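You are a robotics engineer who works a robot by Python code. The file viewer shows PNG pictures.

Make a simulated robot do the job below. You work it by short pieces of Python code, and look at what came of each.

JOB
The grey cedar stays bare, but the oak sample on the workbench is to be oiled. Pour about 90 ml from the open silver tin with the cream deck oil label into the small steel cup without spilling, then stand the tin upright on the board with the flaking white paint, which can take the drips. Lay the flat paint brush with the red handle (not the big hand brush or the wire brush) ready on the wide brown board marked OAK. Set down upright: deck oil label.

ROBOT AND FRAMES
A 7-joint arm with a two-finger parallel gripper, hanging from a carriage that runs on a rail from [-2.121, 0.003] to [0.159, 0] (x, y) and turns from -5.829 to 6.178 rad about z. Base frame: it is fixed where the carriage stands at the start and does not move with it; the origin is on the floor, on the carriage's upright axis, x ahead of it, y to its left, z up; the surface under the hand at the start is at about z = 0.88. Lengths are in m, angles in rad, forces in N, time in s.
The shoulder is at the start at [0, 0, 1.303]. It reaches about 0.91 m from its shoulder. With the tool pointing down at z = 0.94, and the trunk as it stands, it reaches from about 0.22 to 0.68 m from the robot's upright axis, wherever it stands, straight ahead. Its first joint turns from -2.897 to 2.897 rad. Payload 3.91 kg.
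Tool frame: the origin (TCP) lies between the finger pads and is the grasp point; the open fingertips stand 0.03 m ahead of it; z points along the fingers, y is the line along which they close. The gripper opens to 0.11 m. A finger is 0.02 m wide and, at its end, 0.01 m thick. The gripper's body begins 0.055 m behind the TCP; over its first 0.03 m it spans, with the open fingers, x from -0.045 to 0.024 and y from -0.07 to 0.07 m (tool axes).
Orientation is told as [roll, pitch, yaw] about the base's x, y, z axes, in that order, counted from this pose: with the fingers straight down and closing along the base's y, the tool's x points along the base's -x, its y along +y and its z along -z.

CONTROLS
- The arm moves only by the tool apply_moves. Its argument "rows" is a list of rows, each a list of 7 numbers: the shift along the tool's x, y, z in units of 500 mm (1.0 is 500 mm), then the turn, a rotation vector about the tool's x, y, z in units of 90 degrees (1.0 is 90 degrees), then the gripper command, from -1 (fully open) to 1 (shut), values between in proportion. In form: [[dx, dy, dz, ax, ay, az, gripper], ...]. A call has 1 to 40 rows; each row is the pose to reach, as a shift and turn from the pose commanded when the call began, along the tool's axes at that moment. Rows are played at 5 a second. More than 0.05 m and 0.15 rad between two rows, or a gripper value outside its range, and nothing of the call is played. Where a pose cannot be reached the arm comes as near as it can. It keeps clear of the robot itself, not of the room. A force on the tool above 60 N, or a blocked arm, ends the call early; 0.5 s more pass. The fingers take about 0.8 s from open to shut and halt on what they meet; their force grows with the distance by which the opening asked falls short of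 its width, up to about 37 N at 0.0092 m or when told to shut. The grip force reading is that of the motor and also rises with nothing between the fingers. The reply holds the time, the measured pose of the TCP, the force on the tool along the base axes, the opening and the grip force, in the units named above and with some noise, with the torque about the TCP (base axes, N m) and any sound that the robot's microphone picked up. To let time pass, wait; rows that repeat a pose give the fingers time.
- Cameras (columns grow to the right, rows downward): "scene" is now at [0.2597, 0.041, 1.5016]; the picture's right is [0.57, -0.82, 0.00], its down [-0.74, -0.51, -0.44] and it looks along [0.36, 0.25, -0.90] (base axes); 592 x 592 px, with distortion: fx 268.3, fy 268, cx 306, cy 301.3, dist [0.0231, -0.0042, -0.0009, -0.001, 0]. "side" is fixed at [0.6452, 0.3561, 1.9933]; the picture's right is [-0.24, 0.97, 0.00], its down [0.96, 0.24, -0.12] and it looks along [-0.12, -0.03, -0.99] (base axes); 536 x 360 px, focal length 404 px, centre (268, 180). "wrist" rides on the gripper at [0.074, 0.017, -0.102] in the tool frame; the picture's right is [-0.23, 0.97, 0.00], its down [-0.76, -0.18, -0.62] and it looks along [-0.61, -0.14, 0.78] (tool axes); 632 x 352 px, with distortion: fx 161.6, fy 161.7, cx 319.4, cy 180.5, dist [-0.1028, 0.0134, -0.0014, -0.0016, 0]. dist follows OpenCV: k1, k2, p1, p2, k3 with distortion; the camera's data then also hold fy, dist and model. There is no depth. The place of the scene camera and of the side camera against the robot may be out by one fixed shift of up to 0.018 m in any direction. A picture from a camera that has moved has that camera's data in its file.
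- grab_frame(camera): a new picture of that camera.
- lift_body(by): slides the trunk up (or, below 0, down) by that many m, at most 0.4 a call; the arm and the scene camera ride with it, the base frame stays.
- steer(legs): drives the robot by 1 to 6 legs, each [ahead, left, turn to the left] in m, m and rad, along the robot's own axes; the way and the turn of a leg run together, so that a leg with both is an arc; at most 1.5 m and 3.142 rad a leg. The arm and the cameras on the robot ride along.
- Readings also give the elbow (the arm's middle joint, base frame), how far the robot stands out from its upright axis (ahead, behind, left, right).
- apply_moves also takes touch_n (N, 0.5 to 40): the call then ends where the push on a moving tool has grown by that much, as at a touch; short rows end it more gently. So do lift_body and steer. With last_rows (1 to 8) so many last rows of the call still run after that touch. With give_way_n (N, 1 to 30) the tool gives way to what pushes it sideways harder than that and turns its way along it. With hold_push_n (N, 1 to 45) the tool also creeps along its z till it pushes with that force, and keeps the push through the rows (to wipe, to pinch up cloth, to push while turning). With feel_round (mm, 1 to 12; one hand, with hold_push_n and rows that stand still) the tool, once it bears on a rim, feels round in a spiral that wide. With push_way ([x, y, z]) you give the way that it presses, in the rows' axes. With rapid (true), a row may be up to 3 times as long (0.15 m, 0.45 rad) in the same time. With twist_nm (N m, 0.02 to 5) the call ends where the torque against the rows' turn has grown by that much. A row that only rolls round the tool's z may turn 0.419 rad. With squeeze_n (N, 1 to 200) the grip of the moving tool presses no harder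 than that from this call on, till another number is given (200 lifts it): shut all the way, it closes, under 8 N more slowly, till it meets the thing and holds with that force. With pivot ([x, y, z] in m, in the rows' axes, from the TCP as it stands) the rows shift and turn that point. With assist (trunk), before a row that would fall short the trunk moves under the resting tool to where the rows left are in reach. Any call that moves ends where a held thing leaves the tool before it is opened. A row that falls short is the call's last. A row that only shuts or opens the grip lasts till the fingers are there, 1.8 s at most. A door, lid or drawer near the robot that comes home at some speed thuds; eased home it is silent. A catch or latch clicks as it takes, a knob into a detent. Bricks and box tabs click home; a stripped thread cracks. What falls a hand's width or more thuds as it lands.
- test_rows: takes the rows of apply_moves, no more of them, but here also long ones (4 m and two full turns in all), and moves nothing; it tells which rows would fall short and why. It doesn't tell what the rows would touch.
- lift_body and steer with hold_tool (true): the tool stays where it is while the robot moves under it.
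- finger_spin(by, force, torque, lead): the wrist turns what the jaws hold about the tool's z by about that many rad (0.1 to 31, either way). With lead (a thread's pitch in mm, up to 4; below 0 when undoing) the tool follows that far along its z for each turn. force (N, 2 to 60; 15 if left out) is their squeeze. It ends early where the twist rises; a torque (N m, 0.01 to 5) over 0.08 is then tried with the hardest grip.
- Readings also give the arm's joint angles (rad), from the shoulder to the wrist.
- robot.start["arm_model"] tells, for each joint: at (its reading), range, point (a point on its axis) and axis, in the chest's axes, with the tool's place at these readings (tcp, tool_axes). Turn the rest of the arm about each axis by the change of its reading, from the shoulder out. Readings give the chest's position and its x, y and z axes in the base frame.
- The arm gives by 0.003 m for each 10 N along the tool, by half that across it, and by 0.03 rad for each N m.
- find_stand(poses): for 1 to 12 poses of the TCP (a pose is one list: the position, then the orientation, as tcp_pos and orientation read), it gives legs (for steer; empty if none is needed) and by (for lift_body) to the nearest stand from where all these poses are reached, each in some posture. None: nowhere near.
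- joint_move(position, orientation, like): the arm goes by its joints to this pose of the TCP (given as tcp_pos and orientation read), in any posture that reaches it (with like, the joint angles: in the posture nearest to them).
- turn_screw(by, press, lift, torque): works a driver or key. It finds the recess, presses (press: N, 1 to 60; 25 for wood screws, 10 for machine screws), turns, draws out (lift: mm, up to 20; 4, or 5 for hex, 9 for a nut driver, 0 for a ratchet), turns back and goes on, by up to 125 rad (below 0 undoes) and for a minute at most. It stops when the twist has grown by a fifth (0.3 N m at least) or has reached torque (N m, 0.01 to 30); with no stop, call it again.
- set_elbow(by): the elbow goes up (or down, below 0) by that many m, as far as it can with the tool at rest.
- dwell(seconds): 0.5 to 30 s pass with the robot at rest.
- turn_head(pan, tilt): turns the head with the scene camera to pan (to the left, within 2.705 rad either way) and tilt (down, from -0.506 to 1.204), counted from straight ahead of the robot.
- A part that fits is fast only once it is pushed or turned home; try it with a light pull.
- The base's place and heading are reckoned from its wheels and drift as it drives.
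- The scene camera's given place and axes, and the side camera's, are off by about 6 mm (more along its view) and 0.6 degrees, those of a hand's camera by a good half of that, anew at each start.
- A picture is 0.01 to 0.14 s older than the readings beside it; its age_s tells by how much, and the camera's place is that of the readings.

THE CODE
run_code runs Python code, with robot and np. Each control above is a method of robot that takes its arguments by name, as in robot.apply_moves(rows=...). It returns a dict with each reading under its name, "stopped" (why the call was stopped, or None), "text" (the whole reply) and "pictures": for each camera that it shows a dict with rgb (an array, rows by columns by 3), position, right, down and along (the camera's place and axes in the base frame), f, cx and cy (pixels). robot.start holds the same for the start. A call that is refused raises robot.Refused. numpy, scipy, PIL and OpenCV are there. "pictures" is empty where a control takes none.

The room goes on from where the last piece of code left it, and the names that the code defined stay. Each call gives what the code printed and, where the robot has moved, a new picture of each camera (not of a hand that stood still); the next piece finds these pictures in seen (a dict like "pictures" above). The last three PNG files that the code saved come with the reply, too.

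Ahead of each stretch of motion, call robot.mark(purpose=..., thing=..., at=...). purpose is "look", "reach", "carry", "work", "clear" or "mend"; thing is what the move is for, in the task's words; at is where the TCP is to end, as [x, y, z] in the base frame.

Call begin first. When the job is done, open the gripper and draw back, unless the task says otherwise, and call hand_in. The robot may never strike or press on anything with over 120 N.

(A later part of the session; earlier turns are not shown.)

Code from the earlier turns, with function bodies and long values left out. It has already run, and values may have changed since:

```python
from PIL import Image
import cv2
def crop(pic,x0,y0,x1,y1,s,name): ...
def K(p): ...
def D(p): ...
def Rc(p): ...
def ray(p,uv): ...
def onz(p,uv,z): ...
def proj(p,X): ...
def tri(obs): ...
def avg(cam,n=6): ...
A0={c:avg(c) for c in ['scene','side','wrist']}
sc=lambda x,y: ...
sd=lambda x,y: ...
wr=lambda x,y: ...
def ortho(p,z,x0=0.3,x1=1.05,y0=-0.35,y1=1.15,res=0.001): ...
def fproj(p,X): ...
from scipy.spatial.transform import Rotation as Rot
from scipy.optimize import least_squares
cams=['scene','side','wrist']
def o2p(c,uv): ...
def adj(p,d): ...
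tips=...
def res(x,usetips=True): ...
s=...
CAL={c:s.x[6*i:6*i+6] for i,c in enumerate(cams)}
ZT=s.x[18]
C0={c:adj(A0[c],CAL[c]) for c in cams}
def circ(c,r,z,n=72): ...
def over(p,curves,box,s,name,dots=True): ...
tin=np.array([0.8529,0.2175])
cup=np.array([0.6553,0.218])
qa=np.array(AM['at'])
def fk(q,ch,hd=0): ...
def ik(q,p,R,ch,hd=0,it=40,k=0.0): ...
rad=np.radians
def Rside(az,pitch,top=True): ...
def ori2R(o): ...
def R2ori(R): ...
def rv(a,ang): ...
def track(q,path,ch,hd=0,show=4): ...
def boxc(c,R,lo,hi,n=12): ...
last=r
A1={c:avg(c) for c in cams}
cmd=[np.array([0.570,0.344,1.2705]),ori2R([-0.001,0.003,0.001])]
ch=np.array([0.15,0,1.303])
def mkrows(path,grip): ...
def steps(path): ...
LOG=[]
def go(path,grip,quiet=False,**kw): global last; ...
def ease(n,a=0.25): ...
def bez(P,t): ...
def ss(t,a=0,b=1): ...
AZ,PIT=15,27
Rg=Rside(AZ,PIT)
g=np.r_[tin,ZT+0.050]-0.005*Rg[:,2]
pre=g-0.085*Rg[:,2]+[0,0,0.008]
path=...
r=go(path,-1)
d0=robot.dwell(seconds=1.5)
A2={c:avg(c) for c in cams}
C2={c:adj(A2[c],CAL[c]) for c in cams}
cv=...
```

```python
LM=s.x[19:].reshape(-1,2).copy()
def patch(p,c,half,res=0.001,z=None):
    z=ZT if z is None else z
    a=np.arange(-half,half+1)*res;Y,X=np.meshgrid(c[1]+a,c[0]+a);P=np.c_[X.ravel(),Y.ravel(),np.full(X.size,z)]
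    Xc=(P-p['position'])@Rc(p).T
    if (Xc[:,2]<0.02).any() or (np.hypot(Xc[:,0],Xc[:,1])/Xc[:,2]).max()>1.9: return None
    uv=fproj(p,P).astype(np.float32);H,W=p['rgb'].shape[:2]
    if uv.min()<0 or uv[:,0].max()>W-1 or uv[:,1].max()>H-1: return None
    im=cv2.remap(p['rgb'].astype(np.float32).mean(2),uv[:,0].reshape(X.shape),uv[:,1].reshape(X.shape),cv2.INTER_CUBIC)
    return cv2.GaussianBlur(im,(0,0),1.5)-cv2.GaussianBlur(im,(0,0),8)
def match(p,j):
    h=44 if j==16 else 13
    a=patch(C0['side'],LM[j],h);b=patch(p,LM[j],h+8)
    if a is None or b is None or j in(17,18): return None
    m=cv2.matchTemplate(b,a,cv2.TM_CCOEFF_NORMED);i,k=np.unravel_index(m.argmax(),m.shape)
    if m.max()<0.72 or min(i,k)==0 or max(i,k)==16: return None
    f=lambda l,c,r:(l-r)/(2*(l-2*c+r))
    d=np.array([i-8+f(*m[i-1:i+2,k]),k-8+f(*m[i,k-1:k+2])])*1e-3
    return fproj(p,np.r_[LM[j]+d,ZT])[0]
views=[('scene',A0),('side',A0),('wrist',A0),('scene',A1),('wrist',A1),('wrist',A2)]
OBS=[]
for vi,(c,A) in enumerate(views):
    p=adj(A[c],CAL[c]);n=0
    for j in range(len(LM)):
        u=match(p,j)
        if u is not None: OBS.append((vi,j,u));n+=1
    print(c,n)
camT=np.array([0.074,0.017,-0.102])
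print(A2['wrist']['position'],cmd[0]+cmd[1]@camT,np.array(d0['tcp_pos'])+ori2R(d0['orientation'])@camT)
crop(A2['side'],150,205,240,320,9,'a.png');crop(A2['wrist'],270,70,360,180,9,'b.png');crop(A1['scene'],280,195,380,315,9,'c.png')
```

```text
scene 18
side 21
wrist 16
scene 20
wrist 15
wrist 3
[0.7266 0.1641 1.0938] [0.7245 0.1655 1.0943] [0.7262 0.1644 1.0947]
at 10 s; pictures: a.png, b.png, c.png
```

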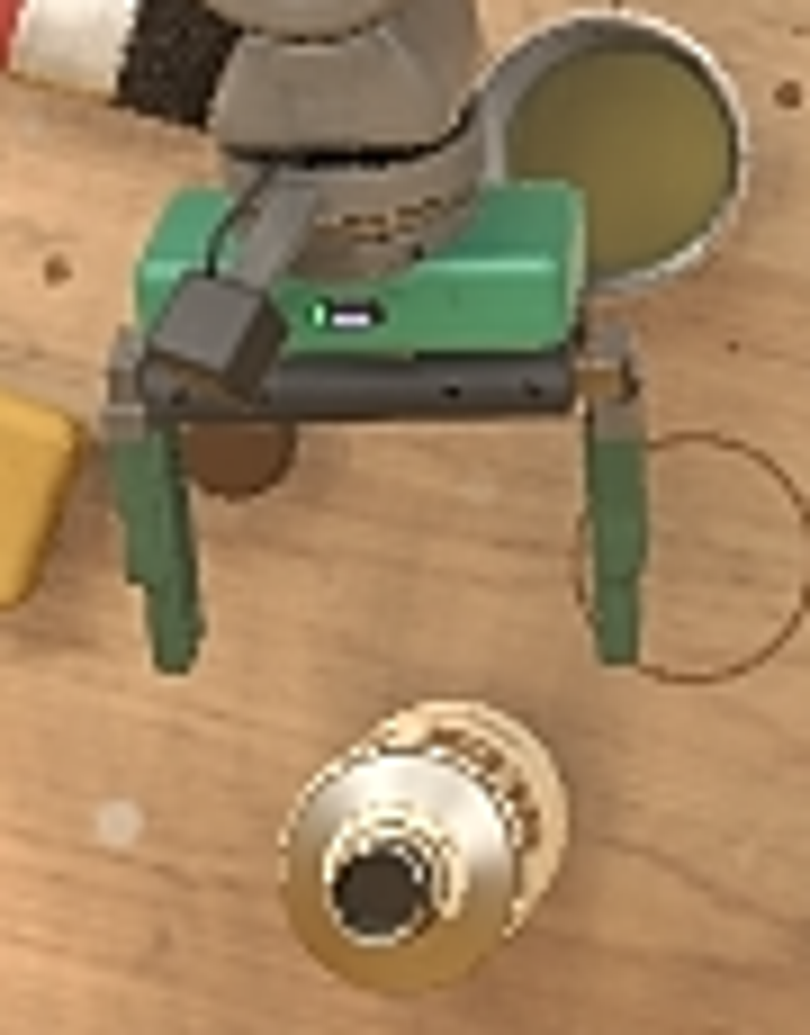

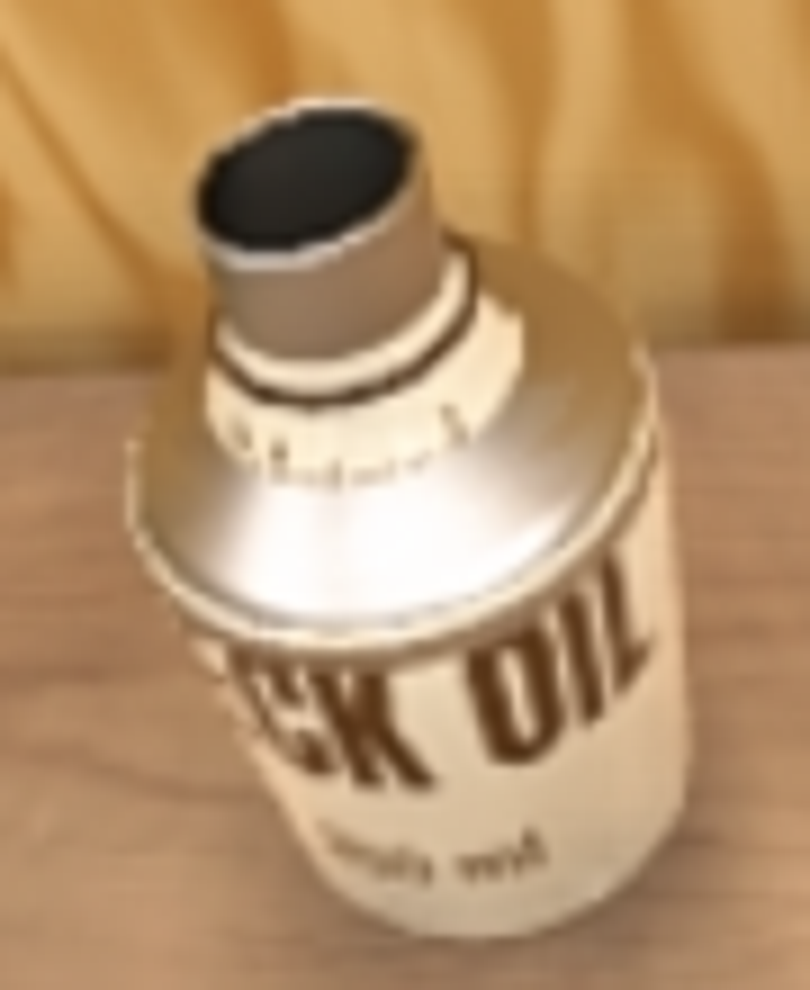

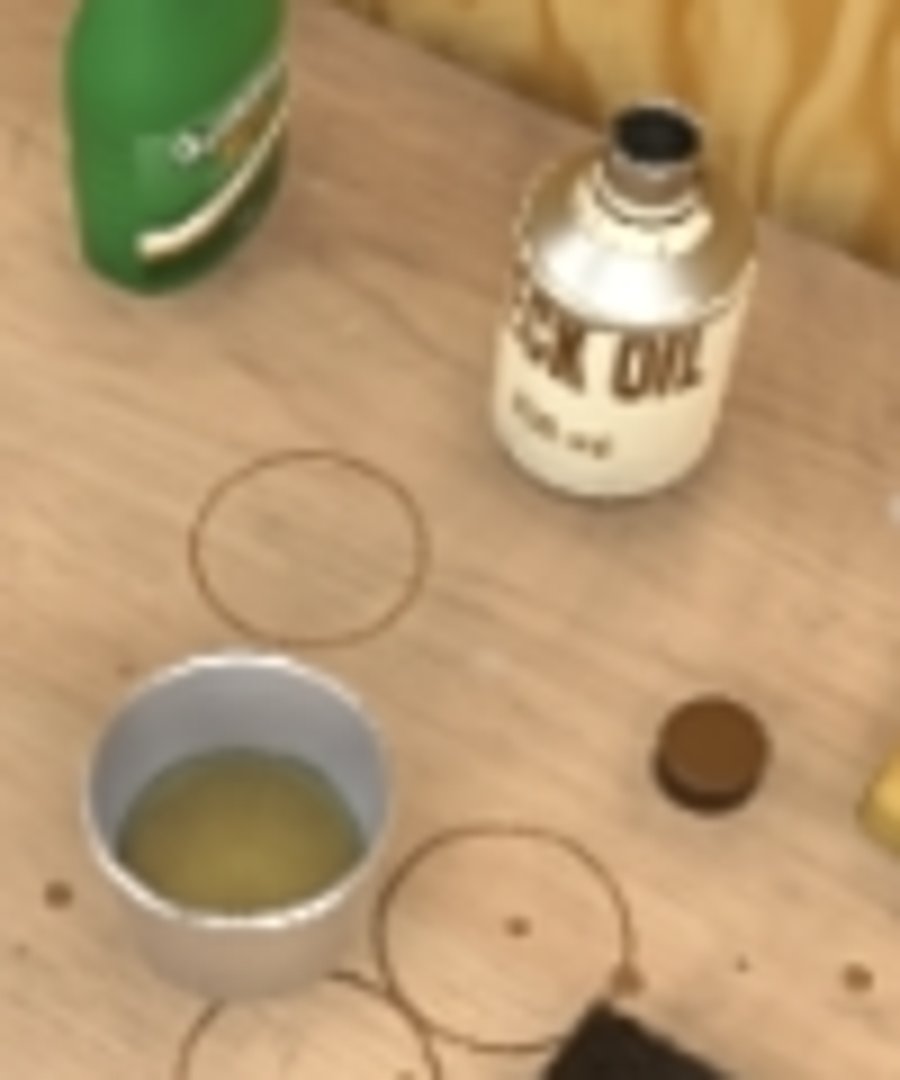

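```python
px=lambda x0,y0,s_,x,y:np.array([x0+x/s_-.5,y0+y/s_-.5])
mouth_obs=[(0,px(300,160,9,741,126)),(1,px(150,205,9,381,890)),(3,px(280,195,9,656,135)),(5,px(270,70,9,308,176))]
p2,R2=cmd[0].copy()+[0.001,-0.0005,0],cmd[1].copy()
tips2=[(2 if c=='wrist' else 0,X,u,1.0) for c,X,u in tips]
tipsS=[(1,p2+R2@[0.01,0.060,0.03],px(150,205,9,172,673)),(1,p2+R2@[0.01,-0.060,0.03],px(150,205,9,616,665))]
NL=len(LM)
def unpack(x):
    cal={c:x[6*i:6*i+6] for i,c in enumerate(cams)};pv=x[22:22+36].reshape(6,6)
    return cal,x[18],x[19:22],pv,x[58:].reshape(-1,2)
def res2(x):
    cal,z,M,pv,L=unpack(x);V=[adj(A[c],cal[c]+pv[i]) for i,(c,A) in enumerate(views)];r=[]
    for vi in range(6):
        o=[(j,u) for v,j,u in OBS if v==vi]
        r+=list(((fproj(V[vi],np.c_[L[[j for j,u in o]],np.full(len(o),z)])-np.array([u for j,u in o]))/0.25).ravel())
    for vi,u in mouth_obs:r+=list((fproj(V[vi],M)[0]-u)/0.3)
    for c,X,u in tips:r+=list((fproj(adj(A0[c],cal[c]),X)[0]-u)/1.2)
    for vi,X,u in tipsS:r+=list((fproj(V[vi],X)[0]-u)/0.5)
    for c,(sp,sa) in zip(cams,[(0.009,0.007),(0.009,0.007),(0.0025,0.004)]): r+=list(cal[c][:3]/sp)+list(cal[c][3:]/sa)
    for i,(c,A) in enumerate(views):
        sp,sa={'scene':(0.0007,0.001),'side':(1e-4,1e-4),'wrist':(0.001,0.002)}[c];r+=list(pv[i,:3]/sp)+list(pv[i,3:]/sa)
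    r.append((z-0.88)/0.008)
    return np.array(r)
s2=least_squares(res2,np.r_[s.x[:19],tin,1.0055,np.zeros(36),LM.ravel()],loss='soft_l1',x_scale=0.001)
cal,z,M,pv,L=unpack(s2.x);print(s2.cost,len(s2.fun),cal,z,M);print(pv)
V=[adj(A[c],cal[c]+pv[i]) for i,(c,A) in enumerate(views)]
for vi,u in mouth_obs:print(fproj(V[vi],M)[0]-u)
for vi,X,u in tipsS:print(fproj(V[vi],X)[0]-u)
for c,X,u in tips:print(c,fproj(adj(A0[c],cal[c]),X)[0]-u)
```

```text
18.17442418806947 261 {'scene': array([ 0.0013,  0.016 ,  0.0011,  0.0021,  0.0114, -0.0027]), 'side': array([-0.0062, -0.0023,  0.0046,  0.0037, -0.0017,  0.001 ]), 'wrist': array([ 0.0023, -0.0035, -0.0025, -0.0001, -0.0065,  0.0035])} 0.8787454682728256 [0.859  0.218  1.0019]
[[ 0.0002  0.0002 -0.      0.0001 -0.0003 -0.0001]
 [-0.     -0.      0.      0.     -0.      0.    ]
 [ 0.0013  0.0004 -0.0002  0.0011 -0.0011 -0.0002]
 [ 0.0002  0.0001  0.0003  0.0001  0.     -0.0001]
 [-0.0001 -0.0002 -0.0009 -0.001   0.0011 -0.    ]
 [-0.0014  0.0001  0.0004  0.0003 -0.0006  0.001 ]]
[-0.0893  0.1723]
[-0.4591  0.1272]
[0.1003 0.172 ]
[-0.1635 -0.0294]
[0.3727 0.0383]
[0.1176 0.1199]
wrist [-0.2735 -0.3186]
wrist [ 1.3878 -0.6517]
scene [-1.0586 -0.3721]
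scene [-1.0863 -0.3387]
at 10 s; pictures: none, as the robot has not moved
```

```python
CAL=cal;ZT=z;tin=M[:2].copy();LM=L.copy();C0={'scene':V[0],'side':V[1],'wrist':V[2]}
from scipy.ndimage import map_coordinates
def samp(im,uv): return map_coordinates(im,[uv[:,1],uv[:,0]],order=3,mode='nearest')
def yel(p):
    im=p['rgb'].astype(float);return (im[...,0]+im[...,1])/2-im[...,2]
def edgepts(p,im,c,r,z,angs,w,mode):
    out=[]
    for a in angs:
        rr=r+np.linspace(-w,w,61);P=np.c_[c[0]+rr*np.cos(a),c[1]+rr*np.sin(a),np.full(61,z)];uv=fproj(p,P)
        if uv.min()<1: continue
        v=samp(im,uv);sc_={'peak':v,'rise':np.gradient(v),'fall':-np.gradient(v)}[mode];i=sc_.argmax()
        if 2<i<58: out.append(uv[i])
    return out
def fitcirc(obs,x0,fix=None):
    RY=[ray(p,u) for p,us in obs for u in us];O=np.array([a for a,b in RY]);Dd=np.array([b for a,b in RY])
    def f(x):
        P=O+Dd*((x[2]-O[:,2])/Dd[:,2])[:,None];e=(np.hypot(P[:,0]-x[0],P[:,1]-x[1])-x[3])*1e3
        if fix is not None: e=np.r_[e,[(x[i]-v)*1e5 for i,v in fix.items()]]
        return e
    o=least_squares(f,x0,loss='soft_l1',f_scale=0.4,x_scale=1e-3);return o.x,np.median(np.abs(o.fun)),len(O)
cc=[0.659,0.217];angs=np.linspace(0,2*np.pi,48,endpoint=False)
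rim,e,n=fitcirc([(V[i],edgepts(V[i],V[i]['rgb'][...,2].astype(float),cc,0.0405,0.937,angs,0.005,'peak')) for i in range(5)],[*cc,0.937,0.04]);print('rim',rim,e,n)
ob=[]
for i in range(5):
    d=rim[:2]-V[i]['position'][:2];a0=np.arctan2(d[1],d[0]);hw=[0.8,1.5,0.7,1.1,1.1][i]
    ob.append((V[i],edgepts(V[i],V[i]['rgb'][...,2].astype(float),rim[:2],0.0345,0.900,a0+np.linspace(-hw,hw,20),0.005,'rise')))
liq,e,n=fitcirc(ob,[*rim[:2],0.9,0.034]);print('liq',liq,e,n)
liq,e,n=fitcirc(ob,[*rim[:2],0.9,0.034],{0:rim[0],1:rim[1]});print('liq',liq,e,n)
cup=rim[:2].copy()
cv=[circ(tin,0.0315,ZT+0.002),circ(tin,0.033,ZT+0.085),circ(tin,0.0125,ZT+0.106),circ(tin,0.0125,M[2]),circ(cup,rim[3],rim[2]),circ(cup,liq[3],liq[2]),circ(cup,0.033,ZT)]
over(V[5],cv,(270,70,360,180),9,'a.png');over(V[3],cv,(280,195,380,315),9,'b.png');over(V[4],cv,(255,110,325,215),10,'c.png')
```

```text
rim [0.6579 0.2176 0.9399 0.0406] 0.5791104597123384 217
liq [0.6591 0.2185 0.9009 0.0349] 0.3570068415713751 98
liq [0.658  0.2176 0.9029 0.0346] 0.8052809290475769 98
at 10 s; pictures: a.png, b.png, c.png
```

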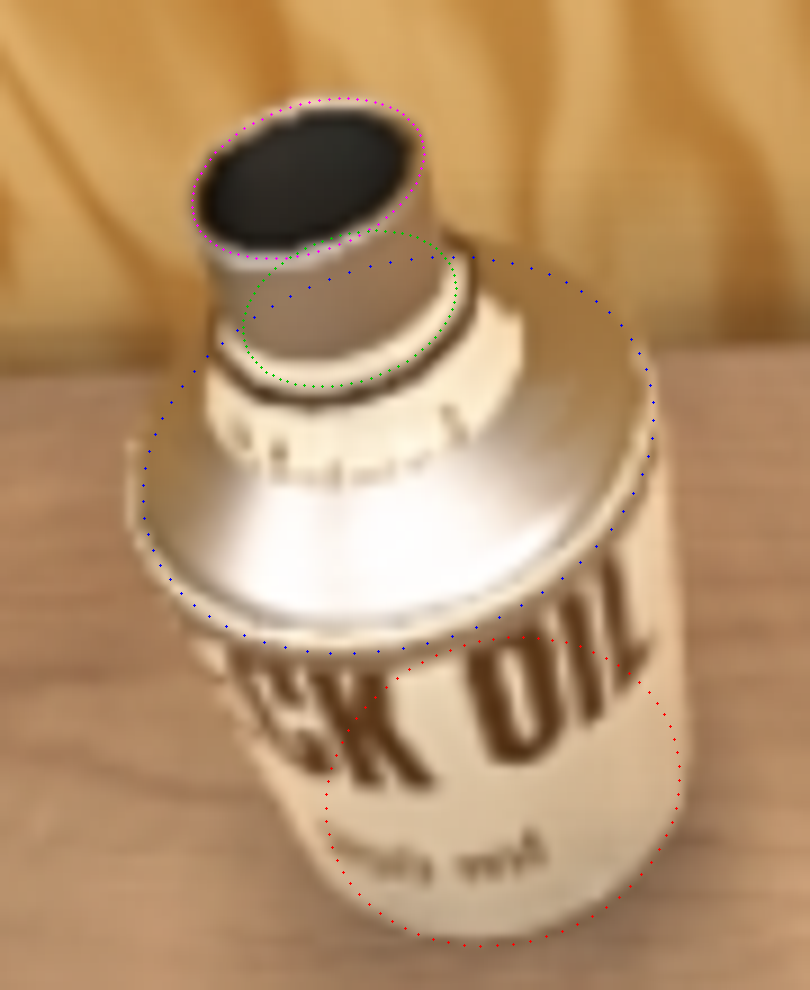

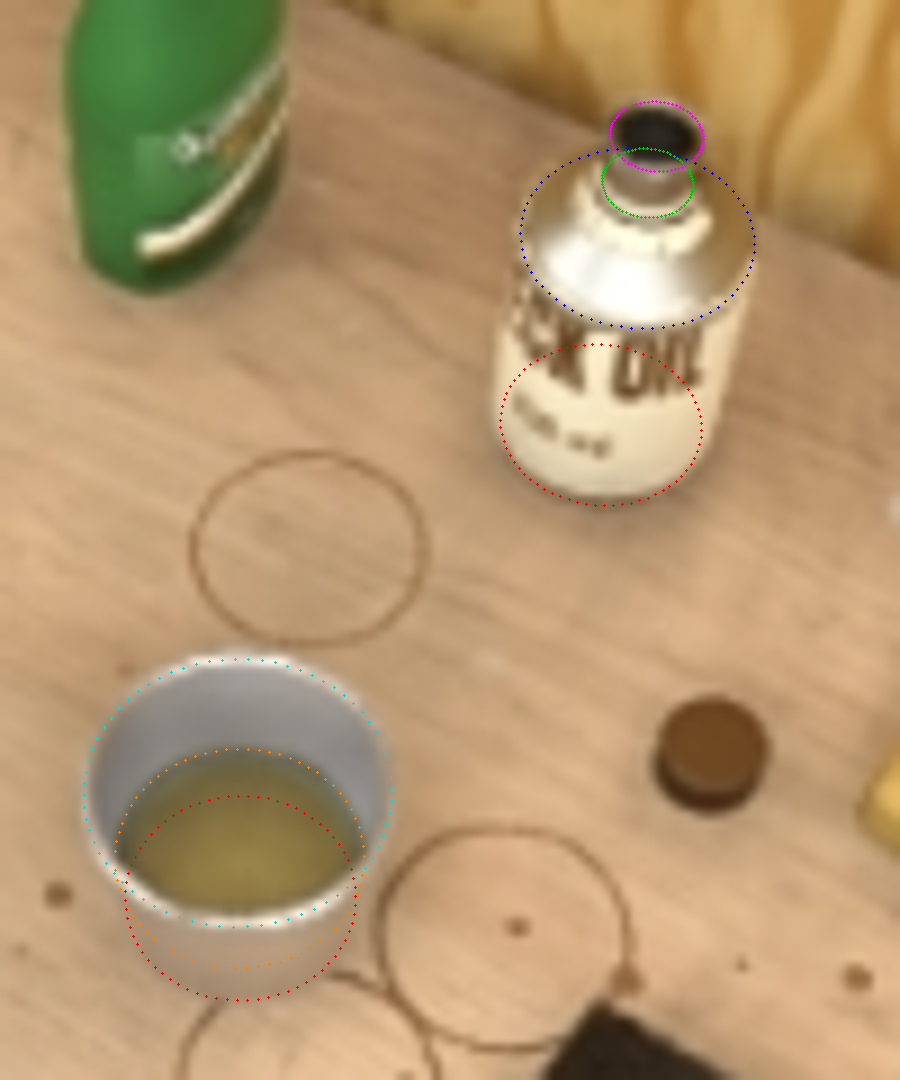

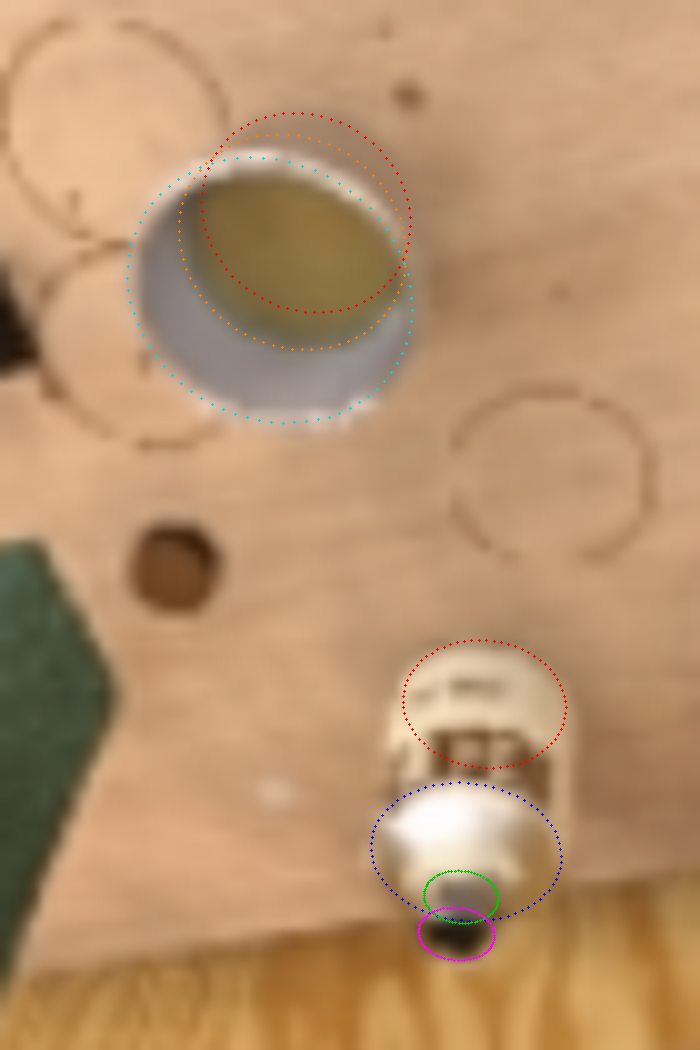

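```python
HG=0.051
g=np.r_[tin,ZT+HG]-0.005*Rg[:,2]
robot.mark(purpose='reach',thing='open silver tin with the cream deck oil label',at=list(map(float,g)))
p0=cmd[0].copy()
path=[(p0+(g-p0)*t,Rg) for t in ease(9,0.35)]+[(g,Rg)]
r=go(path,list(np.linspace(-1,-0.7,9))+[1],squeeze_n=28)
A3={c:avg(c) for c in cams};C3={c:adj(A3[c],CAL[c]) for c in cams}
cv=[circ(tin,0.034,ZT+0.085),circ(tin,0.0125,ZT+0.106),circ(tin,0.0125,M[2]),circ(LM[16],0.036,ZT)]
over(C3['wrist'],cv,(220,70,420,250),5,'a.png')
```

```text
time: 12.9
tcp_pos: [0.856, 0.2176, 0.9323]
orientation: [-0.006, 1.102, -2.886]
contact_force: [0.2, -0.4, 0.4]
torque: [0.02, 0.0, 0.02]
gripper_width: 0.065
grip_force: 25.8
joint angles: [-0.935, 1.23, 1.904, 1.194, 0.002, -0.564, 1.513]
elbow: [0.3734, 0.2428, 1.1702]
joints allow a turn about the tool's z of: [2.269, -6.283]
trunk travel left (down, up): [-0.225, 0.355]
robot x, y, heading: [0.151, 0.0035, 0.002]
stands out: [0.746, 0.099, 0.314, 0.099]
chest position: [0.1508, -0.0003, 1.3031]
chest axes: [[1.0, -0.0008, 0.0], [0.0008, 1.0, 0.0], [0.0, 0.0, 1.0]]
head pan, tilt: [0.6, 1.117]
stopped None err [0.0013 0.0007 0.0003] [ 0.0033 -0.0017 -0.0009]
at 13 s; pictures: scene, wrist, side, a.png
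```

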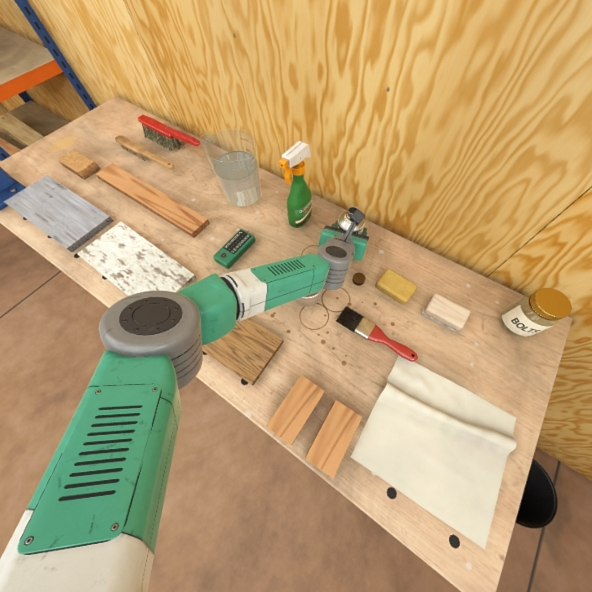

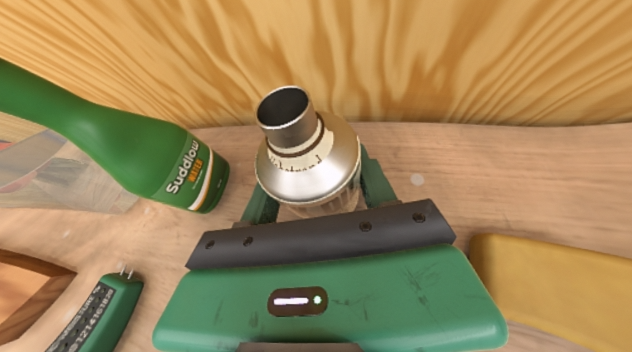

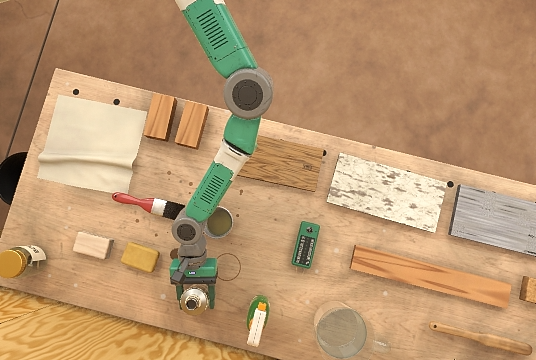

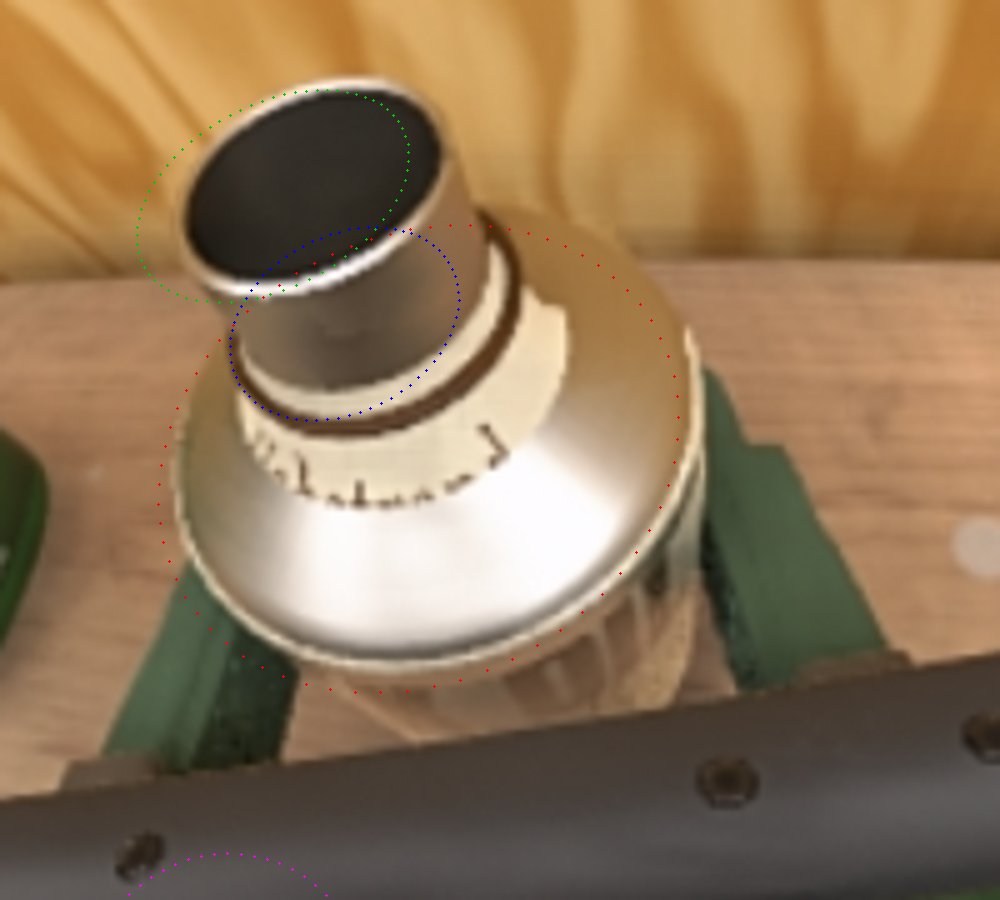

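```python
Rtin_g=Rot.from_euler('z',rad(AZ)).as_matrix()
R_tt=Rtin_g.T@Rg; p_tt=Rtin_g.T@(g-np.r_[tin,ZT])   # tool in tin frame
HT=M[2]-ZT
# wrist cam in the tool frame
Rct=np.mean([Rc(A[ 'wrist'])@R for A,R in [(A0,ori2R([-0.001,0.003,0.001])),(A2,Rg),(A3,Rg)]],0);u_,_,v_=np.linalg.svd(Rct);Rct=u_@v_
def wcam(pic,p,R):
    q=dict(pic);q['position']=p+R@camT;q['right'],q['down'],q['along']=Rct@R.T;return adj(q,CAL['wrist'])
def tinfit(pic):
    w=wcam(pic,p_tt,R_tt);G=w['rgb'].astype(float).mean(2)
    m=fitcirc([(w,edgepts(w,G,[0,-0.001],0.0118,HT,angs,0.004,'rise'))],[0,0,HT,0.012],{2:HT})
    sh=fitcirc([(w,edgepts(w,G,[0,-0.001],0.034,0.085,np.linspace(rad(95),rad(275),30),0.004,'fall'))],[0,0,0.085,0.034],{2:0.085})
    return m,sh
print(HT,p_tt,tinfit(A3['wrist']))
def Vret(th,R=0.0328,rn=0.0118,h1=0.084,h2=0.109,h0=0.002):
    z=np.linspace(h0,HT,600);r=np.interp(z,[0,h1,h2,HT],[R,R,rn,rn]);t=rad(th)
    d=np.clip((rn-(HT-z)/np.tan(t))/r,-1,1)
    return np.sum(r*r*(np.arccos(d)-d*np.sqrt(1-d*d)))*(z[1]-z[0])*1e6
print({t:round(Vret(t)) for t in [20,30,40,50,55,60,65,70,75,80,85,90,95,100,105]})
zz=np.linspace(0,HT,42);TINP=np.vstack([circ([0,0],np.interp(z_,[0,0.086,0.109,HT],[0.0345,0.0345,0.0135,0.013]),z_,36) for z_ in zz])
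HANDP=np.vstack([boxc(np.zeros(3),np.eye(3),[-0.01,-0.048,-0.055],[0.01,0.048,0.03],20),boxc(np.zeros(3),np.eye(3),[-0.026,-0.06,-0.105],[0.026,0.06,-0.055],20),
 boxc(np.zeros(3),np.eye(3),[-0.045,-0.018,-0.1],[0,0.018,-0.055]),boxc(camT,Rct.T,[-0.015,-0.015,-0.03],[0.015,0.015,0.002])]+[circ([0,0],0.045,z_,24) for z_ in np.arange(-0.25,-0.1,0.01)])
def clear(p,R,held=True):
    out=[]
    for P in ([(TINP-p_tt)@R_tt] if held else [])+[HANDP]:
        W=p+P@R.T;dr=np.hypot(*(W[:,:2]-cup).T)-0.043;dz=W[:,2]-0.941
        out+=[np.hypot(np.maximum(dr,0),np.maximum(dz,0)).min(),W[:,2].min()-ZT]
    return np.round(out,4)
AZP=-10
Rz=lambda a:rv([0,0,1],a)
lipT=np.array([0,-0.012,HT]);dv=Rz(AZP)@[0,-1,0]
def toolpose(ref,refW,Rtin): return refW+Rtin@(p_tt-ref),Rtin@R_tt
def pour(th):
    h=np.interp(th,[30,45,55,65,75,85,95,110],[0.085,0.064,0.052,0.045,0.041,0.036,0.034,0.040])
    return toolpose(lipT,np.r_[cup,0.941+h]-dv*np.interp(th,[30,55,70],[0.025,0.011,0.009]),Rz(AZP)@rv([1,0,0],th))
for th in [30,40,45,50,55,60,65,70,75,80,85,90,95,100]: print(th,pour(th)[0],clear(*pour(th)))
TH0=40
pe=pour(TH0)[0]
path=[(bez([g,g+[0,0,0.07],pe+[0.06,0.012,0.025],pe],t),Rz(AZ+(AZP-AZ)*ss(t,0.1,1))@rv([1,0,0],TH0*ss(t,0.35,1))@R_tt) for t in ease(24,0.3)]
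print(steps(path));print(np.array([clear(*a) for a in path])[::2])
tp=path+[pour(t) for t in range(45,105,5)]
print(robot.test_rows(rows=mkrows(tp,1))['text']);q=track(np.array(last['joint angles']),tp,ch)
```

```text
0.12316396790720952 [-0.0045  0.      0.0533] ((array([ 0.0004, -0.0004,  0.1232,  0.0119]), np.float64(0.06627367980942614), 48), (array([0.0028, 0.0002, 0.085 , 0.0357]), np.float64(0.16378610048477932), 30))
{20: 324, 30: 323, 40: 321, 50: 310, 55: 301, 60: 289, 65: 271, 70: 244, 75: 206, 80: 165, 85: 124, 90: 85, 95: 50, 100: 22, 105: 8}
30 [0.6658 0.2876 0.9715] [0.0047 0.0294 0.     0.0492]
40 [0.6663 0.2908 0.9662] [0.0051 0.0245 0.     0.0393]
45 [0.6665 0.2917 0.9641] [0.0042 0.0233 0.     0.0354]
50 [0.6666 0.2923 0.9633] [0.0032 0.0239 0.     0.0333]
55 [0.6666 0.2924 0.9627] [0.0021 0.0252 0.     0.0318]
60 [0.6669 0.2941 0.9649] [0.0035 0.0297 0.     0.0334]
65 [0.6671 0.2953 0.9673] [0.0044 0.0348 0.     0.035 ]
70 [0.6672 0.2959 0.9714] [0.0065 0.042  0.0006 0.0369]
75 [0.6674 0.2968 0.9755] [0.0085 0.0497 0.0022 0.0393]
80 [0.6674 0.2971 0.9792] [0.0096 0.0572 0.0042 0.0417]
85 [0.6674 0.2968 0.9829] [0.0106 0.0651 0.0064 0.0445]
90 [0.6673 0.2961 0.988 ] [0.0135 0.0748 0.0088 0.0493]
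95 [0.667  0.2948 0.993 ] [0.0162 0.0773 0.0106 0.0484]
100 [0.6667 0.293  1.001 ] [0.0218 0.0829 0.0132 0.0508]
(np.float64(0.01623602807941022), 0.1034884233025672)
[[0.1235 0.0009 0.0235 0.0316]
 [0.123  0.0075 0.0287 0.0382]
 [0.1197 0.0192 0.0368 0.0499]
 [0.1097 0.0331 0.0413 0.0639]
 [0.0916 0.0447 0.0419 0.0754]
 [0.07   0.0499 0.0369 0.0801]
 [0.0499 0.0482 0.0276 0.0762]
 [0.0353 0.043  0.0235 0.0671]
 [0.0241 0.0369 0.0089 0.0564]
 [0.0149 0.0314 0.     0.0476]
 [0.0088 0.0271 0.     0.0422]
 [0.0055 0.0248 0.     0.0396]]
every row is in reach
  3 [-0.95  1.26  1.91  1.24 -0.04 -0.58  1.53] 0.0 el [0.37 0.25 1.18] wr [0.68 0.17 1.04]
  7 [-1.05  1.33  1.94  1.37 -0.08 -0.57  1.56] 0.0 el [0.35 0.28 1.2 ] wr [0.65 0.19 1.06]
  11 [-1.22  1.41  2.01  1.53 -0.01 -0.46  1.63] 0.0 el [0.3  0.32 1.23] wr [0.6  0.23 1.08]
  15 [-1.38  1.44  2.09  1.68  0.25 -0.47  1.79] 0.0 el [0.25 0.34 1.24] wr [0.54 0.26 1.07]
  19 [-1.52  1.38  2.12  1.77  0.47 -0.49  1.95] 0.0 el [0.2  0.34 1.22] wr [0.49 0.26 1.04]
  23 [-1.57  1.34  2.11  1.79  0.48 -0.48  2.02] 0.0 el [0.18 0.34 1.2 ] wr [0.48 0.26 1.04]
  27 [-1.58  1.26  2.13  1.78  0.69 -0.63  2.23] 0.0 el [0.18 0.33 1.17] wr [0.47 0.25 1.01]
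  31 [-1.59  1.2   2.13  1.76  0.89 -0.74  2.43] 0.0 el [0.18 0.32 1.16] wr [0.47 0.24 1.  ]
  35 [-1.55  1.22  2.17  1.74  1.08 -0.88  2.57] 0.0 el [0.19 0.33 1.16] wr [0.47 0.23 0.98]
at 13 s; pictures: scene, wrist, side
```

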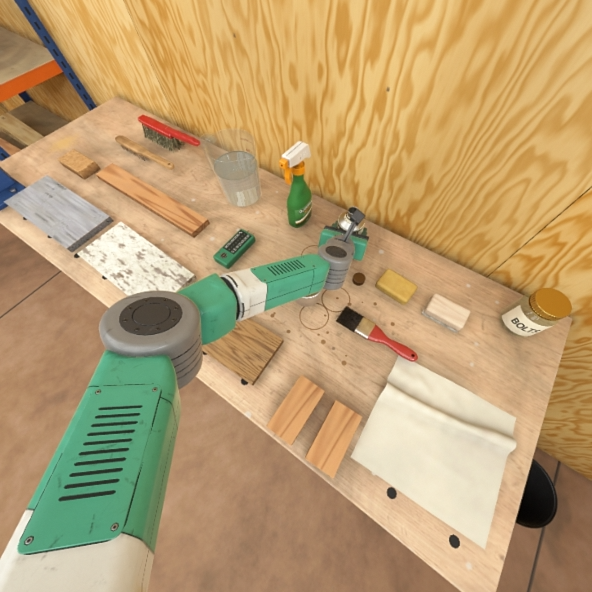

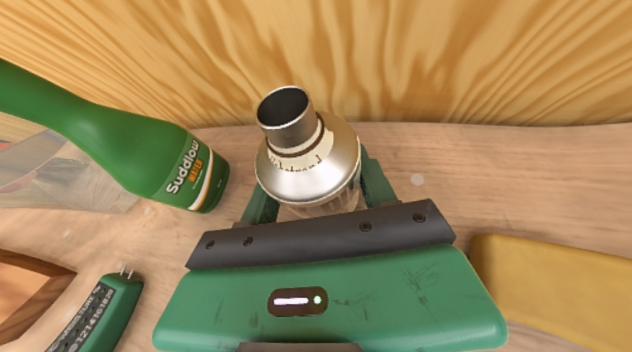

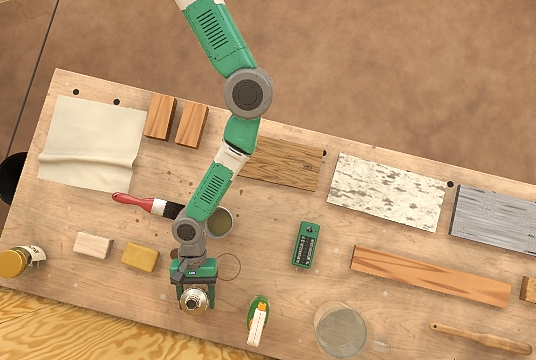

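```python
ev=Rz(AZP)@[1,0,0]
def pour_h(th,h): return toolpose(lipT,np.r_[cup,0.941+h]-dv*np.interp(th,[30,55,70],[0.025,0.012,0.011])-0.004*ev,Rz(AZP)@rv([1,0,0],th))
ths=np.arange(30,111,5);hs=[]
for th in ths:
    h=0.03
    while min(clear(*pour_h(th,h))[[0,2]])<0.009:h+=0.0005
    hs.append(h)
print(dict(zip(ths,np.round(hs,4))))
hp=np.polyfit(ths,hs,4)
pour=lambda th:pour_h(th,np.polyval(hp,th))
for th in range(30,105,10): print(th,np.polyval(hp,th).round(4),pour(th)[0],clear(*pour(th)))
TH0=45
pe=pour(TH0)[0]
path=[(bez([g,g+[0,0,0.075],pe+[0.06,0.012,0.022],pe],t),Rz(AZ+(AZP-AZ)*ss(t,0.1,1))@rv([1,0,0],TH0*ss(t,0.3,1.25)/ss(1,0.3,1.25))@R_tt) for t in ease(24,0.3)]
print(steps(path));print(np.array([clear(*a) for a in path])[1::2])
```

```text
{np.int64(30): np.float64(0.107), np.int64(35): np.float64(0.104), np.int64(40): np.float64(0.0975), np.int64(45): np.float64(0.089), np.int64(50): np.float64(0.0805), np.int64(55): np.float64(0.076), np.int64(60): np.float64(0.07), np.int64(65): np.float64(0.0635), np.int64(70): np.float64(0.06), np.int64(75): np.float64(0.058), np.int64(80): np.float64(0.0535), np.int64(85): np.float64(0.0335), np.int64(90): np.float64(0.03), np.int64(95): np.float64(0.03), np.int64(100): np.float64(0.03), np.int64(105): np.float64(0.03), np.int64(110): np.float64(0.03)}
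30 0.1094 [0.6618 0.2883 0.9958] [0.0169 0.0537 0.0113 0.0736]
40 0.0948 [0.6625 0.2919 0.9899] [0.0209 0.0482 0.0073 0.0631]
50 0.0831 [0.6628 0.2938 0.9884] [0.0231 0.049  0.0113 0.0584]
60 0.0716 [0.6632 0.2961 0.9881] [0.024  0.0528 0.0104 0.0565]
70 0.0592 [0.6637 0.2986 0.9876] [0.0224 0.0582 0.0084 0.0531]
80 0.0462 [0.6638 0.2997 0.9869] [0.0176 0.065  0.0086 0.0494]
90 0.0346 [0.6637 0.2987 0.9876] [0.0139 0.0744 0.0132 0.0489]
100 0.028 [0.6631 0.2956 0.9929] [0.0151 0.0749 0.0164 0.0428]
(np.float64(0.016645484392473552), 0.09503199393916988)
[[0.1234 0.0037 0.0257 0.0344]
 [0.1219 0.014  0.0337 0.0447]
 [0.1155 0.0289 0.0426 0.0596]
 [0.1007 0.0451 0.0459 0.0758]
 [0.08   0.0566 0.0484 0.087 ]
 [0.0585 0.0614 0.0419 0.0905]
 [0.0426 0.0614 0.0406 0.0878]
 [0.0344 0.0586 0.0363 0.0812]
 [0.0302 0.0546 0.0215 0.0727]
 [0.0264 0.0512 0.0135 0.0659]
 [0.0234 0.0489 0.0099 0.0617]
 [0.0223 0.0481 0.0089 0.0602]]
at 13 s; pictures: none, as the robot has not moved
```

```python
TH0=52
pe=pour(TH0)[0]
path=[(bez([g,g+[0,0,0.075],pe+[0.06,0.012,0.022],pe],t),Rz(AZ+(AZP-AZ)*ss(t,0.1,1))@rv([1,0,0],TH0*ss(t,0.3,1.3)/ss(1,0.3,1.3))@R_tt) for t in ease(26,0.35)]
print(steps(path),np.array([clear(*a) for a in path])[3:].min(0))
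robot.mark(purpose='carry',thing='deck oil tin to the small steel cup',at=list(map(float,pe)))
r=go(path,1,quiet=True)
d1=robot.dwell(seconds=2.5);print(d1['text'])
A4={c:avg(c) for c in cams};C4={c:adj(A4[c],CAL[c]) for c in cams}
print(tinfit(A4['wrist']))
cv=[circ(cup,rim[3],rim[2]),circ(cup,liq[3],liq[2])]
over(wcam(A4['wrist'],*cmd),cv,(240,0,632,260),3,'a.png');over(C4['scene'],cv,(240,220,360,340),8,'b.png');over(C4['side'],cv,(170,160,290,270),8,'c.png')
```

```text
(np.float64(0.01656809754823241), 0.1060058246879197) [0.0233 0.0111 0.0109 0.0419]
stopped None err [ 0.0013 -0.0005  0.0004] [-0.0025 -0.0002 -0.0008]
time: 20.9
tcp_pos: [0.6641, 0.2935, 0.9887]
orientation: [-1.229, 0.583, 1.97]
contact_force: [0.5, 0.5, -2.7]
mean force: [0.15, -0.08, -2.51]
torque: [0.0, -0.02, -0.02]
gripper_width: 0.065
grip_force: 26.0
joint angles: [-1.508, 1.463, 2.21, 1.843, 0.599, -0.672, 1.958]
elbow: [0.2026, 0.3488, 1.2426]
trunk travel left (down, up): [-0.225, 0.355]
robot x, y, heading: [0.151, 0.0035, 0.002]
stands out: [0.549, 0.094, 0.416, 0.094]
chest position: [0.1507, -0.0004, 1.3031]
chest axes: [[1.0, -0.0008, -0.0001], [0.0008, 1.0, -0.0001], [0.0001, 0.0001, 1.0]]
head pan, tilt: [0.6, 1.117]
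((array([ 0.0003, -0.0004,  0.1232,  0.0118]), np.float64(0.08184001458831809), 48), (array([0.0027, 0.0002, 0.085 , 0.0357]), np.float64(0.12184301861340938), 29))
at 21 s; pictures: scene, wrist, side, a.png, b.png, c.png
```

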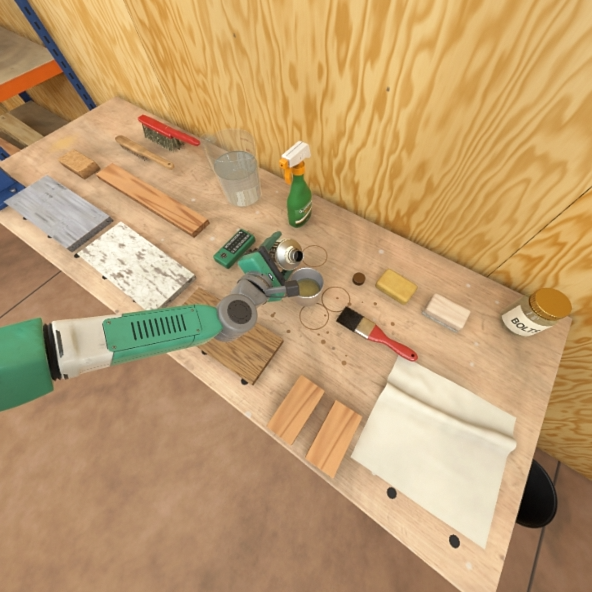

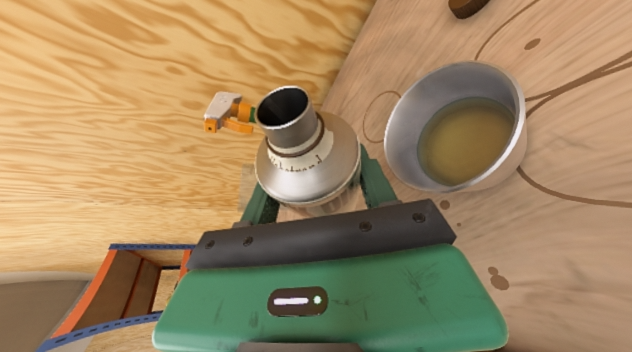

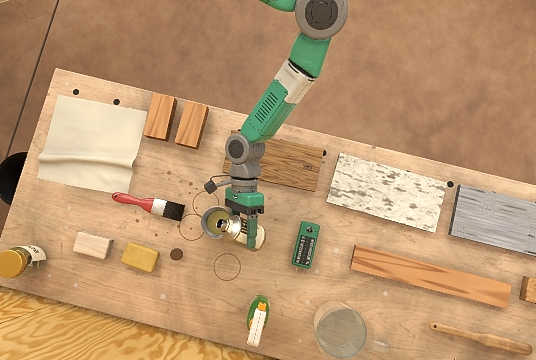

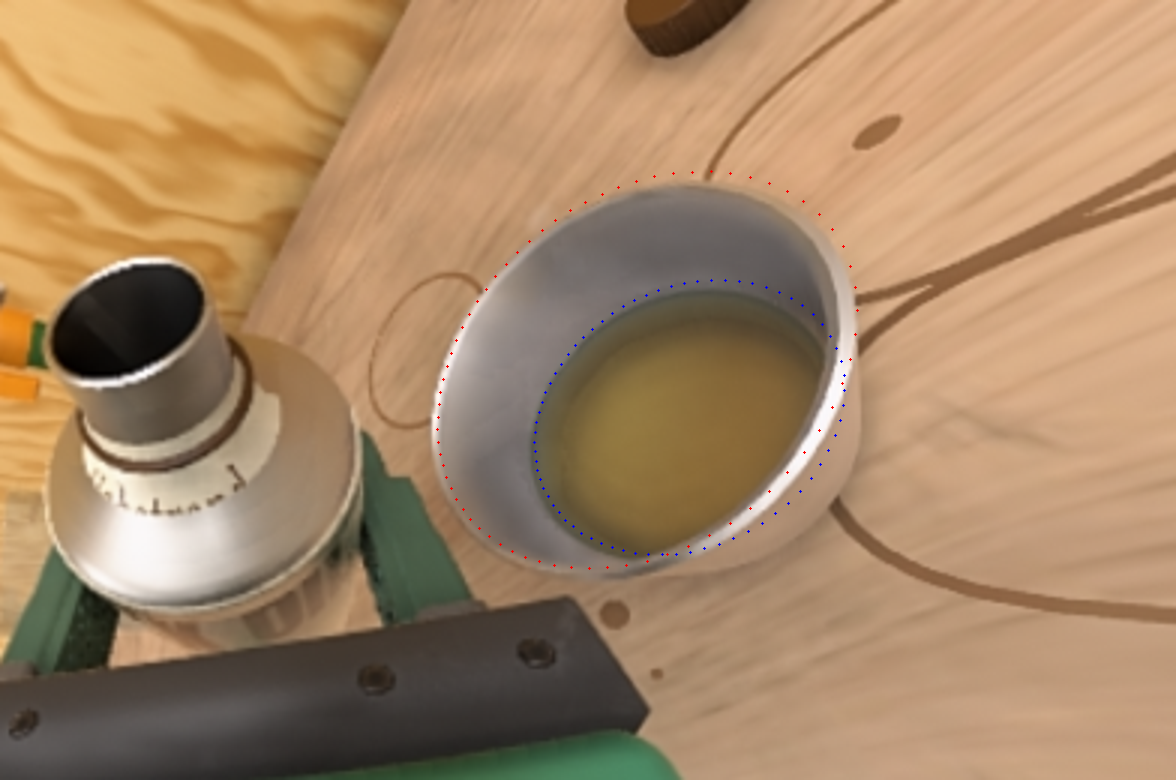

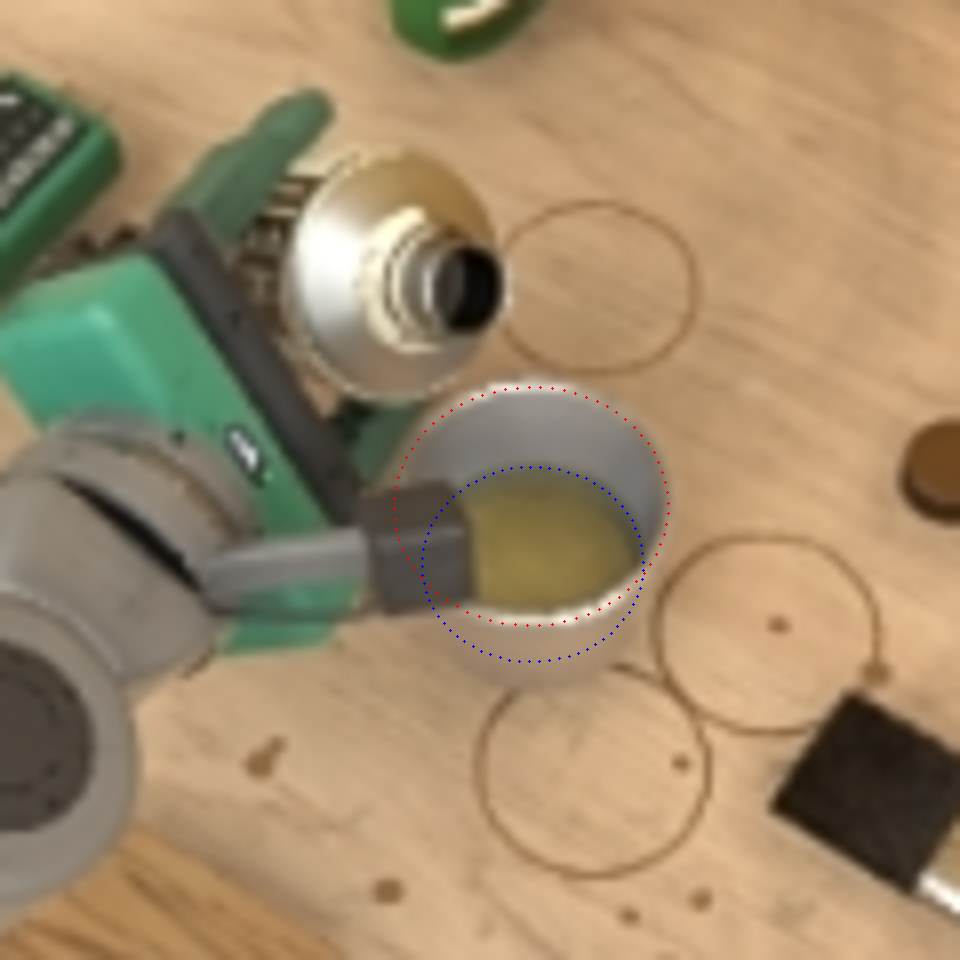

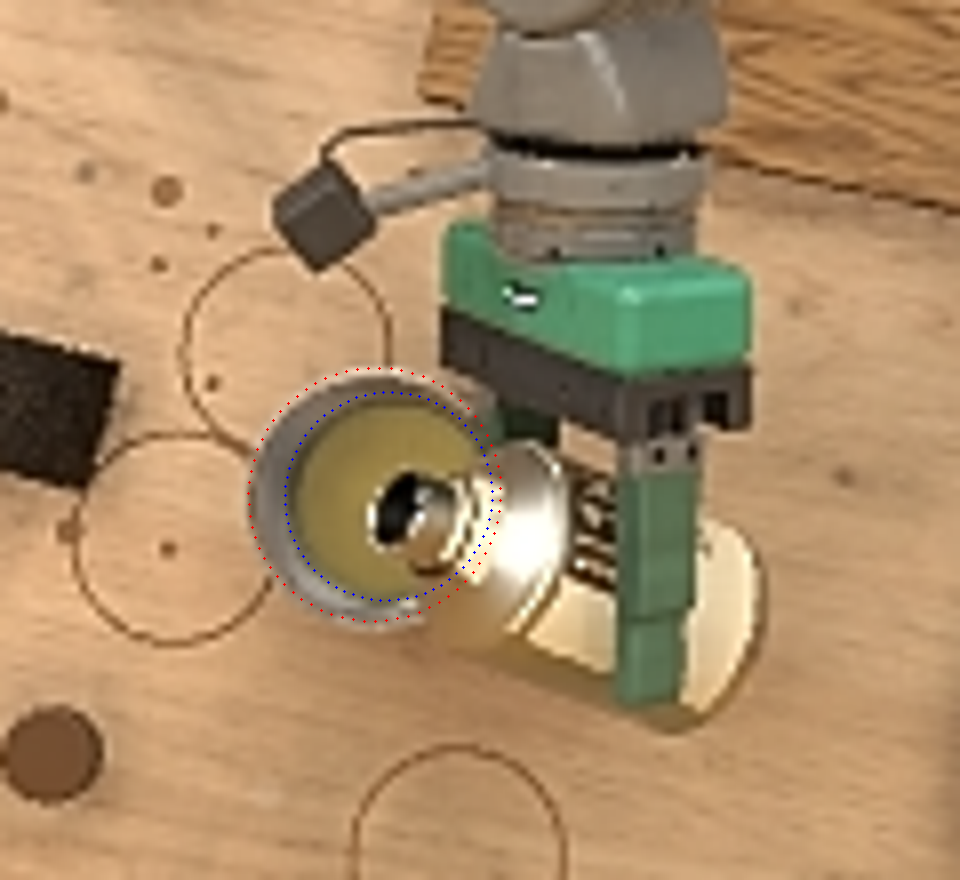

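```python
def level(pic,zl,name=None,c0=None,aw=(-1.5,1.7)):
    w=wcam(pic,*cmd);im=w['rgb'].astype(float);B=im[...,2];RB=(im[...,0]-im[...,2])/(im[...,0]+im[...,2])
    x=np.r_[cup if c0 is None else c0,0.9395,0.0415]
    for wd in (0.005,0.003):
        e=edgepts(w,RB,x[:2],x[3],x[2],np.linspace(0,2*np.pi,90,endpoint=False),wd,'rise')
        x,er,n=fitcirc([(w,e)],x,{3:0.0415})
    d=x[:2]-w['position'][:2];a0=np.arctan2(d[1],d[0])
    l=np.r_[x[:2],zl,np.interp(zl,[0.902,0.94],[0.0348,0.039])]
    for wd in (0.006,0.003):
        e2=edgepts(w,B,l[:2],l[3],l[2],a0+np.linspace(*aw,60),wd,'rise')
        l,el,n2=fitcirc([(w,e2)],l,{0:x[0],1:x[1]})
    print('rim',x,round(er,2),n,'liq',l,round(el,2),n2,'depth below rim',round(x[2]-l[2],4))
    if name:over(w,[circ(x,x[3],x[2]),circ(l,l[3],l[2])],(340,0,580,220),5,name)
    return w,x,l,e2
L4=level(A4['wrist'],0.902,'a.png')
```

```text
rim [0.6573 0.2197 0.9395 0.0415] 0.54 90 liq [0.6573 0.2197 0.9021 0.0348] 0.11 60 depth below rim 0.0374
at 21 s; pictures: a.png
```

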